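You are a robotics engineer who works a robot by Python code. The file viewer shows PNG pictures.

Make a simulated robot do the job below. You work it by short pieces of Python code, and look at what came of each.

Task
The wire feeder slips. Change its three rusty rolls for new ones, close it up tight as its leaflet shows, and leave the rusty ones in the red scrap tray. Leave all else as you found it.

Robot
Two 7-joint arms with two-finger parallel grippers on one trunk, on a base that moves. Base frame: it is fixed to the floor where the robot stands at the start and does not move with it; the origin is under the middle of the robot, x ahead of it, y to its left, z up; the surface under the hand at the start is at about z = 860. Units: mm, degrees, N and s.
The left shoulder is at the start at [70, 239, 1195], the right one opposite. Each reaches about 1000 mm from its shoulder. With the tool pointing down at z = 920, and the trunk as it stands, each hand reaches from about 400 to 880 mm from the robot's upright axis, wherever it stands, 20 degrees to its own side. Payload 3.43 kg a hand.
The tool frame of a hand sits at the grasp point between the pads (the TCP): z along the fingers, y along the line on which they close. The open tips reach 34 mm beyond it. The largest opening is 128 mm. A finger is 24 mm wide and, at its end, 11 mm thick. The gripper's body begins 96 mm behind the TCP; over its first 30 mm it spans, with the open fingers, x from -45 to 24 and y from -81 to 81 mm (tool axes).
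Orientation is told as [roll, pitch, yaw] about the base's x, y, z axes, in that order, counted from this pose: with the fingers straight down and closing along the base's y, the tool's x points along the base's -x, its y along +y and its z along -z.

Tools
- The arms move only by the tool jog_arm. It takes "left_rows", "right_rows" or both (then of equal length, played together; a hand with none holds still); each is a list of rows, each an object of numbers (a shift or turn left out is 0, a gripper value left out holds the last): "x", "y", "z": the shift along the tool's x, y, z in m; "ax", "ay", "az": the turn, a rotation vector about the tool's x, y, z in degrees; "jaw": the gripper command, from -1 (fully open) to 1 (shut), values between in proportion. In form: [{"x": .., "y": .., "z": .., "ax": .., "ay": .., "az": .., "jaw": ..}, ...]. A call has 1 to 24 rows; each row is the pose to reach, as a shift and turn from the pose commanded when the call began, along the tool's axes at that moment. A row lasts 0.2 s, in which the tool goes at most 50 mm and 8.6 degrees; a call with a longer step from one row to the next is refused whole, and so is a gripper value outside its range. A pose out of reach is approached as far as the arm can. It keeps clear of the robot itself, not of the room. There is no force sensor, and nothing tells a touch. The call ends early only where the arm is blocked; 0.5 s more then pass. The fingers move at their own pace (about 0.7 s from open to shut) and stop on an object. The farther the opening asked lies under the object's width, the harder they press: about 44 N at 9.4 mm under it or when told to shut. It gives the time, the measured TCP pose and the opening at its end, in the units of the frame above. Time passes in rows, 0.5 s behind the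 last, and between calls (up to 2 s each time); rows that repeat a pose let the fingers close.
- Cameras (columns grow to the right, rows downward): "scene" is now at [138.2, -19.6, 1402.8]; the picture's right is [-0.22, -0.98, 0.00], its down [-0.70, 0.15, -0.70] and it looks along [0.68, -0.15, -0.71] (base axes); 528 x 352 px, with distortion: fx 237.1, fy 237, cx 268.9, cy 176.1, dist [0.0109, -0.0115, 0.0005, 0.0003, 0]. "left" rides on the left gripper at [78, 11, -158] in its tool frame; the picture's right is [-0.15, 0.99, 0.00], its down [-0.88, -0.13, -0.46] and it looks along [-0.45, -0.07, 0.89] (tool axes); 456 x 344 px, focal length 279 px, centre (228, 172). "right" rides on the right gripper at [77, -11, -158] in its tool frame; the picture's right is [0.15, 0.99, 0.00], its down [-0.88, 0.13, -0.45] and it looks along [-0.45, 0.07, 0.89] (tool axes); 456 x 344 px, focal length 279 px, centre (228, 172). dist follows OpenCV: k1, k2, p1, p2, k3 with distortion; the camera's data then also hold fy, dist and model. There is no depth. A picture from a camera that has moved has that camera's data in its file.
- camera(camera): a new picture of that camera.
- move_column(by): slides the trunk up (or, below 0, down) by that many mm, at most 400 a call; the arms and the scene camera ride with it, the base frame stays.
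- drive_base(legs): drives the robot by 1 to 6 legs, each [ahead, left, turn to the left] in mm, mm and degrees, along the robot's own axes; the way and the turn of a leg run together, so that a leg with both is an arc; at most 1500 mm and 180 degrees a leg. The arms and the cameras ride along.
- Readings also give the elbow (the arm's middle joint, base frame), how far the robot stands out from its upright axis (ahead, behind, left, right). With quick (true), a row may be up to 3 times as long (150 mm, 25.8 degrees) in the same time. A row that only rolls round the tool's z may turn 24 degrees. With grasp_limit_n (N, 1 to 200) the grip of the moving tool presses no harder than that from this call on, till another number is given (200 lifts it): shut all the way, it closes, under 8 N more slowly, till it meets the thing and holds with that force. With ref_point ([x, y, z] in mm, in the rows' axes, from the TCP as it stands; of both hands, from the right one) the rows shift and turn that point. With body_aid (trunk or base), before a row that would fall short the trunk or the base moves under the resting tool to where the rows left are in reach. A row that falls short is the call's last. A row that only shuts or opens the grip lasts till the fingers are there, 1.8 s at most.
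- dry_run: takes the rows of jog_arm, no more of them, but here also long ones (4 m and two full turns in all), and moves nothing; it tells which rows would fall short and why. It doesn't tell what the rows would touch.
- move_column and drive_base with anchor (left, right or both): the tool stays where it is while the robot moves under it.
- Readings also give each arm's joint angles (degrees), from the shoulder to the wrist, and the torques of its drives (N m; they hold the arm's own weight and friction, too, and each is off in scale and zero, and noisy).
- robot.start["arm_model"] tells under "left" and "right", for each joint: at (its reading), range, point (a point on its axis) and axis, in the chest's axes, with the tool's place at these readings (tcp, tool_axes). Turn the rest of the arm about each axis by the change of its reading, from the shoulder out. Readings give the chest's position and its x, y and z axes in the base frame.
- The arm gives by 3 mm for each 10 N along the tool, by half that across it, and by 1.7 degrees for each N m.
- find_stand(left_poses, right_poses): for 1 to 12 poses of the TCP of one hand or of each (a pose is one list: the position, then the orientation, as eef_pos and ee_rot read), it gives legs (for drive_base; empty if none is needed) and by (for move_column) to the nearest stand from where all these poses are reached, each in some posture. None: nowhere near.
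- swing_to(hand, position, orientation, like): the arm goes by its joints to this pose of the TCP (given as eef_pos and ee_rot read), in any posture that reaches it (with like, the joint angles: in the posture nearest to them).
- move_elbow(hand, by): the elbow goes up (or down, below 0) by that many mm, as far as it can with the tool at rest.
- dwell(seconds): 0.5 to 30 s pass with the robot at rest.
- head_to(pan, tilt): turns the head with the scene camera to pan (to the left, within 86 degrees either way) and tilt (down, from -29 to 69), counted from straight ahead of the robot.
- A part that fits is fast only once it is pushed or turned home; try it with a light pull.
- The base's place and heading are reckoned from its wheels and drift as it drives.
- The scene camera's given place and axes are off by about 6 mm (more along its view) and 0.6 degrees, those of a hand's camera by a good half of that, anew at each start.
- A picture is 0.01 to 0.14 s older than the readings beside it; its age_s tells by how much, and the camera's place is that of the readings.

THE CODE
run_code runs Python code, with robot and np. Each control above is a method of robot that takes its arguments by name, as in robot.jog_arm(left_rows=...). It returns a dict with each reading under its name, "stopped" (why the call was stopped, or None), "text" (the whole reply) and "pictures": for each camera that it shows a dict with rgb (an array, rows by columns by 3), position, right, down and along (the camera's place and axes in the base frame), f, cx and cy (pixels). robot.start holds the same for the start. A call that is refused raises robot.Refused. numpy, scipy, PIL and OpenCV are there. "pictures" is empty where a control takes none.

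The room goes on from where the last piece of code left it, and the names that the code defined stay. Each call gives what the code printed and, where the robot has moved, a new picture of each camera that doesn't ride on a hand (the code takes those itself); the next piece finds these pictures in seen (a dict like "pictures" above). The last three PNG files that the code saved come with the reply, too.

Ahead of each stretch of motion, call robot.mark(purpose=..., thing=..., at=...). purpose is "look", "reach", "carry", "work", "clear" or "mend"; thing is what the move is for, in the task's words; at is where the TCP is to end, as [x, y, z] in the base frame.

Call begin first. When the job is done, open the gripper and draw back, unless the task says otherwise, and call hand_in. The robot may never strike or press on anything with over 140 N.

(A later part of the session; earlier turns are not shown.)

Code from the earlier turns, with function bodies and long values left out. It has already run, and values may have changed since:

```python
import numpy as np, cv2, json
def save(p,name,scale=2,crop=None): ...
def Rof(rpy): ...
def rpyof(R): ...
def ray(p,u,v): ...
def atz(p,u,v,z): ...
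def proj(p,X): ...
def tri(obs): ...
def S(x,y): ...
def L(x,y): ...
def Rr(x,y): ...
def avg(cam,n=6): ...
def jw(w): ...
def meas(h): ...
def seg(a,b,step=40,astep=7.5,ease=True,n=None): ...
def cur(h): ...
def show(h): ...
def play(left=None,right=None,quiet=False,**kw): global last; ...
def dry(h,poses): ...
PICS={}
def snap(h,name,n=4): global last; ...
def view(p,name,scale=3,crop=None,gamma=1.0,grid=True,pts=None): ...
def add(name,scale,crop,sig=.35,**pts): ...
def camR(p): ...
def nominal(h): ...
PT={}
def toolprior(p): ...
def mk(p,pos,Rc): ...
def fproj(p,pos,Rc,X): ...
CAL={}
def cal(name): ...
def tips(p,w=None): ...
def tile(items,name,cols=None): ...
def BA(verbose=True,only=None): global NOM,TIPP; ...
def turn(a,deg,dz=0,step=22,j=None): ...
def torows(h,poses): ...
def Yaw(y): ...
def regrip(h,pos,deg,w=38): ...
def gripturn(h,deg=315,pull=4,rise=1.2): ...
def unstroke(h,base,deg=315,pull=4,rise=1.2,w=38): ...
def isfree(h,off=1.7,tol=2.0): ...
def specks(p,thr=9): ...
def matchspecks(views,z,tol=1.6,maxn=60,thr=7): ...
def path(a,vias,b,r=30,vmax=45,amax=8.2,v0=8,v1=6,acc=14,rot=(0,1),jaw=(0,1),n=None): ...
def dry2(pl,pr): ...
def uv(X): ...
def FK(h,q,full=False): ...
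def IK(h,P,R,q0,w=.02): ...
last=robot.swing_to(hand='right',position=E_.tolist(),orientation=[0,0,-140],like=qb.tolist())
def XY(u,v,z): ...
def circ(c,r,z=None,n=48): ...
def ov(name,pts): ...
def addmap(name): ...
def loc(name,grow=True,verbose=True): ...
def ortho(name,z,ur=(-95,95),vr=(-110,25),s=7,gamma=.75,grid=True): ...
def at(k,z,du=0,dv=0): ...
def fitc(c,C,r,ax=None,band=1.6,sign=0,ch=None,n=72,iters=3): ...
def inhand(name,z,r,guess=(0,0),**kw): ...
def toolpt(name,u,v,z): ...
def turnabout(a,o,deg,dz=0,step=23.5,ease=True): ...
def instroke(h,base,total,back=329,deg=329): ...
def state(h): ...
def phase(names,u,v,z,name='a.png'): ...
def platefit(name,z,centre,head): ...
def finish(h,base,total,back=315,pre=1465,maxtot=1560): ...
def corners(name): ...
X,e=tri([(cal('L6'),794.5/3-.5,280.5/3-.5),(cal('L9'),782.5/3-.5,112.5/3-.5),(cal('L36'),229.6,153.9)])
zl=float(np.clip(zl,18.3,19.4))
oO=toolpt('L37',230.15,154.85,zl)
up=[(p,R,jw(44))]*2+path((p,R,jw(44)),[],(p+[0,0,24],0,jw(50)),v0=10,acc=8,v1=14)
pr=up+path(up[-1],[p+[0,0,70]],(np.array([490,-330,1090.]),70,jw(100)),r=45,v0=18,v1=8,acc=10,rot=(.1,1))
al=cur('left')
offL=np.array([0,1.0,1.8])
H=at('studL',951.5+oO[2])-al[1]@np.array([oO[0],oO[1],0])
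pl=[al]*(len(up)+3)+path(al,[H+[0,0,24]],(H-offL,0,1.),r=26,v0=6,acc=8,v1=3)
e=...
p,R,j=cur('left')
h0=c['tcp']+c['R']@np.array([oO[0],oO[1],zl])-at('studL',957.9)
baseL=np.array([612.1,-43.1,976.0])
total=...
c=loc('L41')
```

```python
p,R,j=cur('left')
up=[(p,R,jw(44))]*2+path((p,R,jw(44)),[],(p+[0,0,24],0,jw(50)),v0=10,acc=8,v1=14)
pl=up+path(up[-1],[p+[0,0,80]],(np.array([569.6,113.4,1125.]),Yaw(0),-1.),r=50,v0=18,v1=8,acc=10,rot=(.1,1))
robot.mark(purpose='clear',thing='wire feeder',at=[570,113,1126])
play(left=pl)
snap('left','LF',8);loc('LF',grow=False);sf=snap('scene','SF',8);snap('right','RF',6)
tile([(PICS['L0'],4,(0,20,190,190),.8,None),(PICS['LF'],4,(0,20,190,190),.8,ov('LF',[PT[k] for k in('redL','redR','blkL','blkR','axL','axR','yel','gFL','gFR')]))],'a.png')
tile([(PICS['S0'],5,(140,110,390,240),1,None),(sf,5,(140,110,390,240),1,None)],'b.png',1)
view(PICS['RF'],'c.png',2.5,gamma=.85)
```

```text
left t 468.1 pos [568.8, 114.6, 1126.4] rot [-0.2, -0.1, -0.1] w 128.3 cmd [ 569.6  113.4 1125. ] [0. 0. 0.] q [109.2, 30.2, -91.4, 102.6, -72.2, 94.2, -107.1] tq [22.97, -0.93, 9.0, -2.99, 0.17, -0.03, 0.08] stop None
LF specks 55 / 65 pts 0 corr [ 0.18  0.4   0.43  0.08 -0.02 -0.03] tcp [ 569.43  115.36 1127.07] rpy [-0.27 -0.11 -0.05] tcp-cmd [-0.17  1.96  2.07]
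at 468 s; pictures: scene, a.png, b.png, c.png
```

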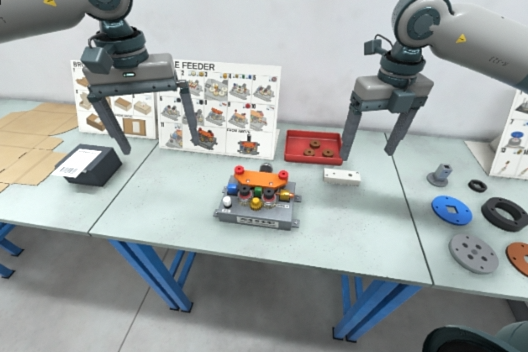

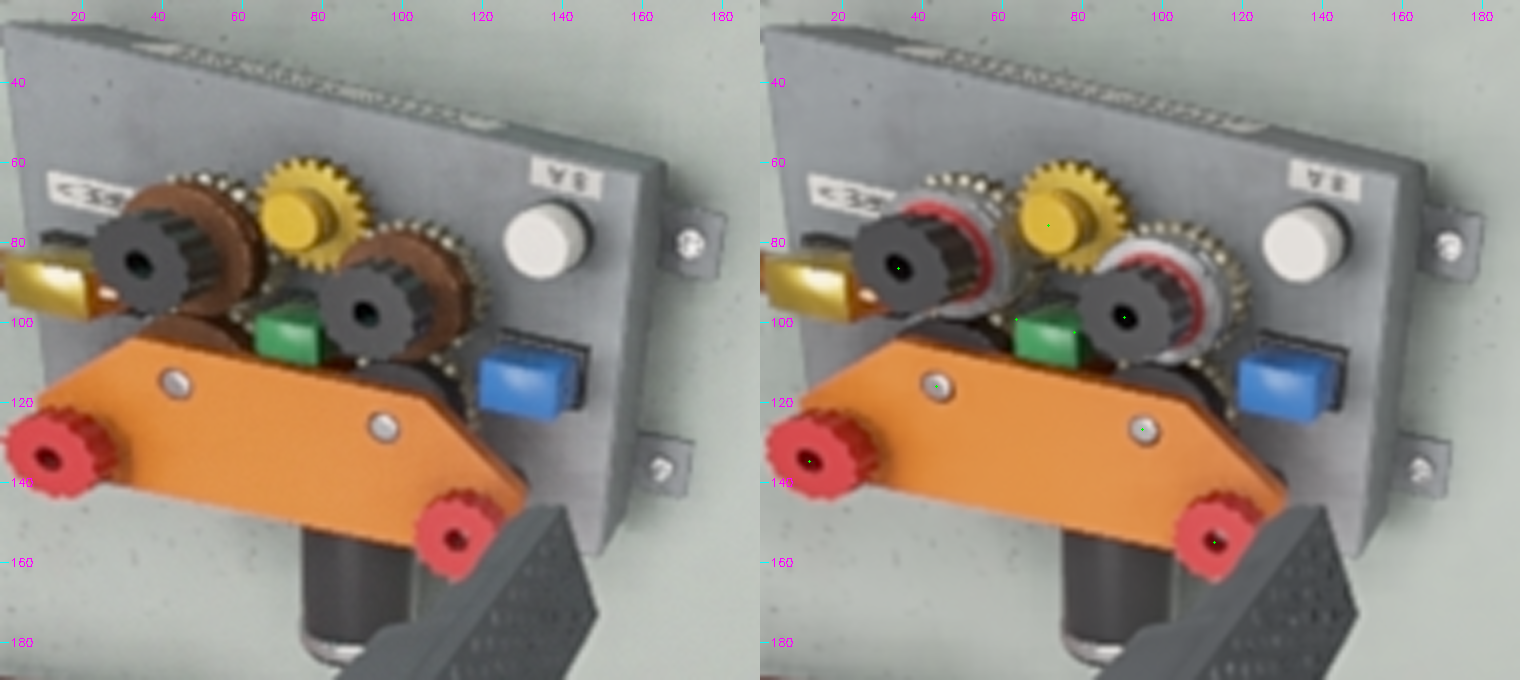

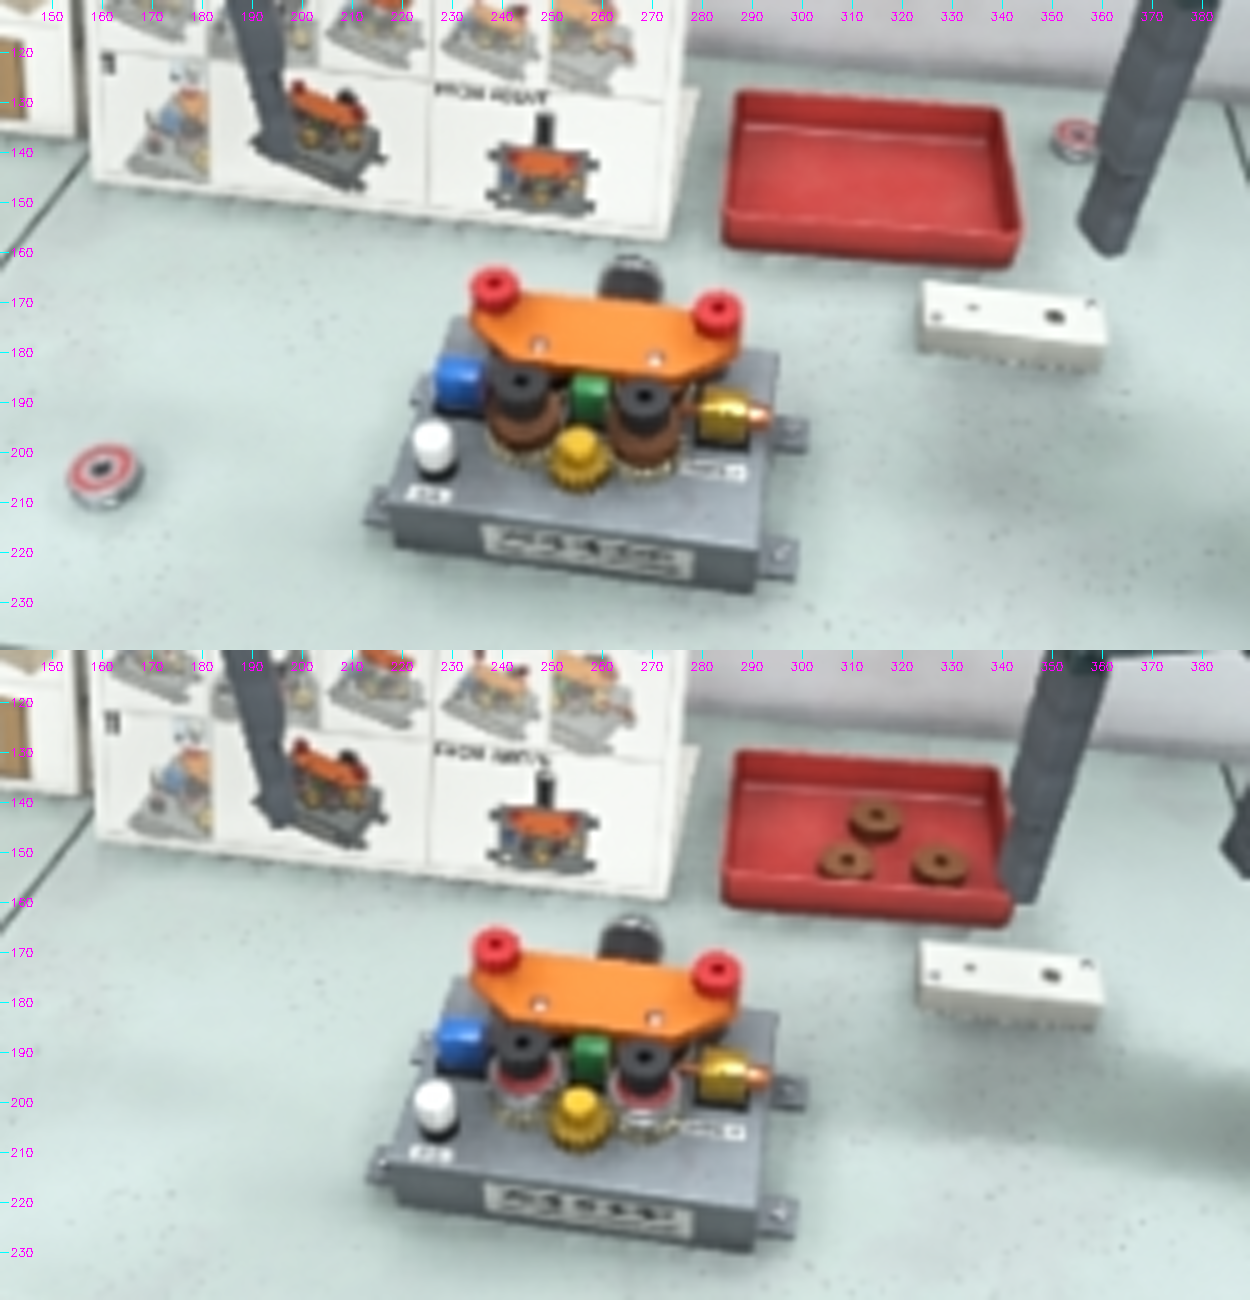

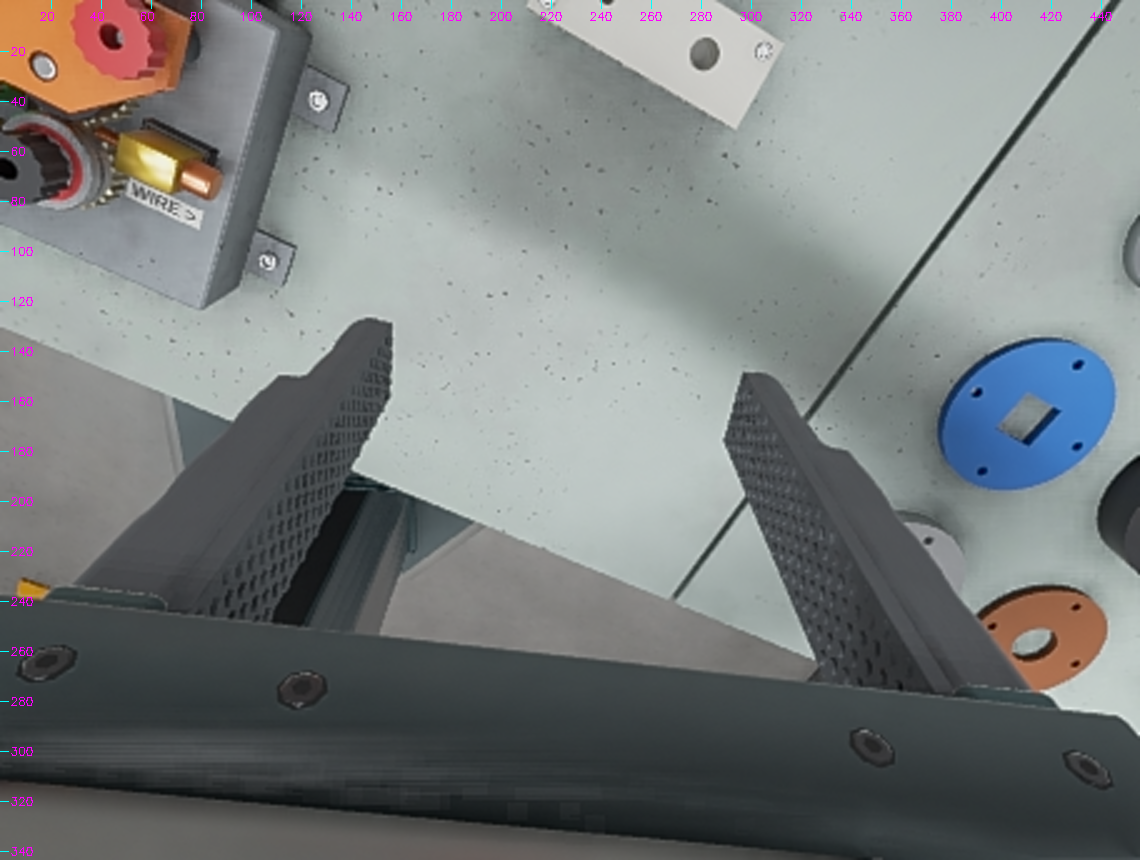

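Request:
hand_in()

```text
Handed in.
```

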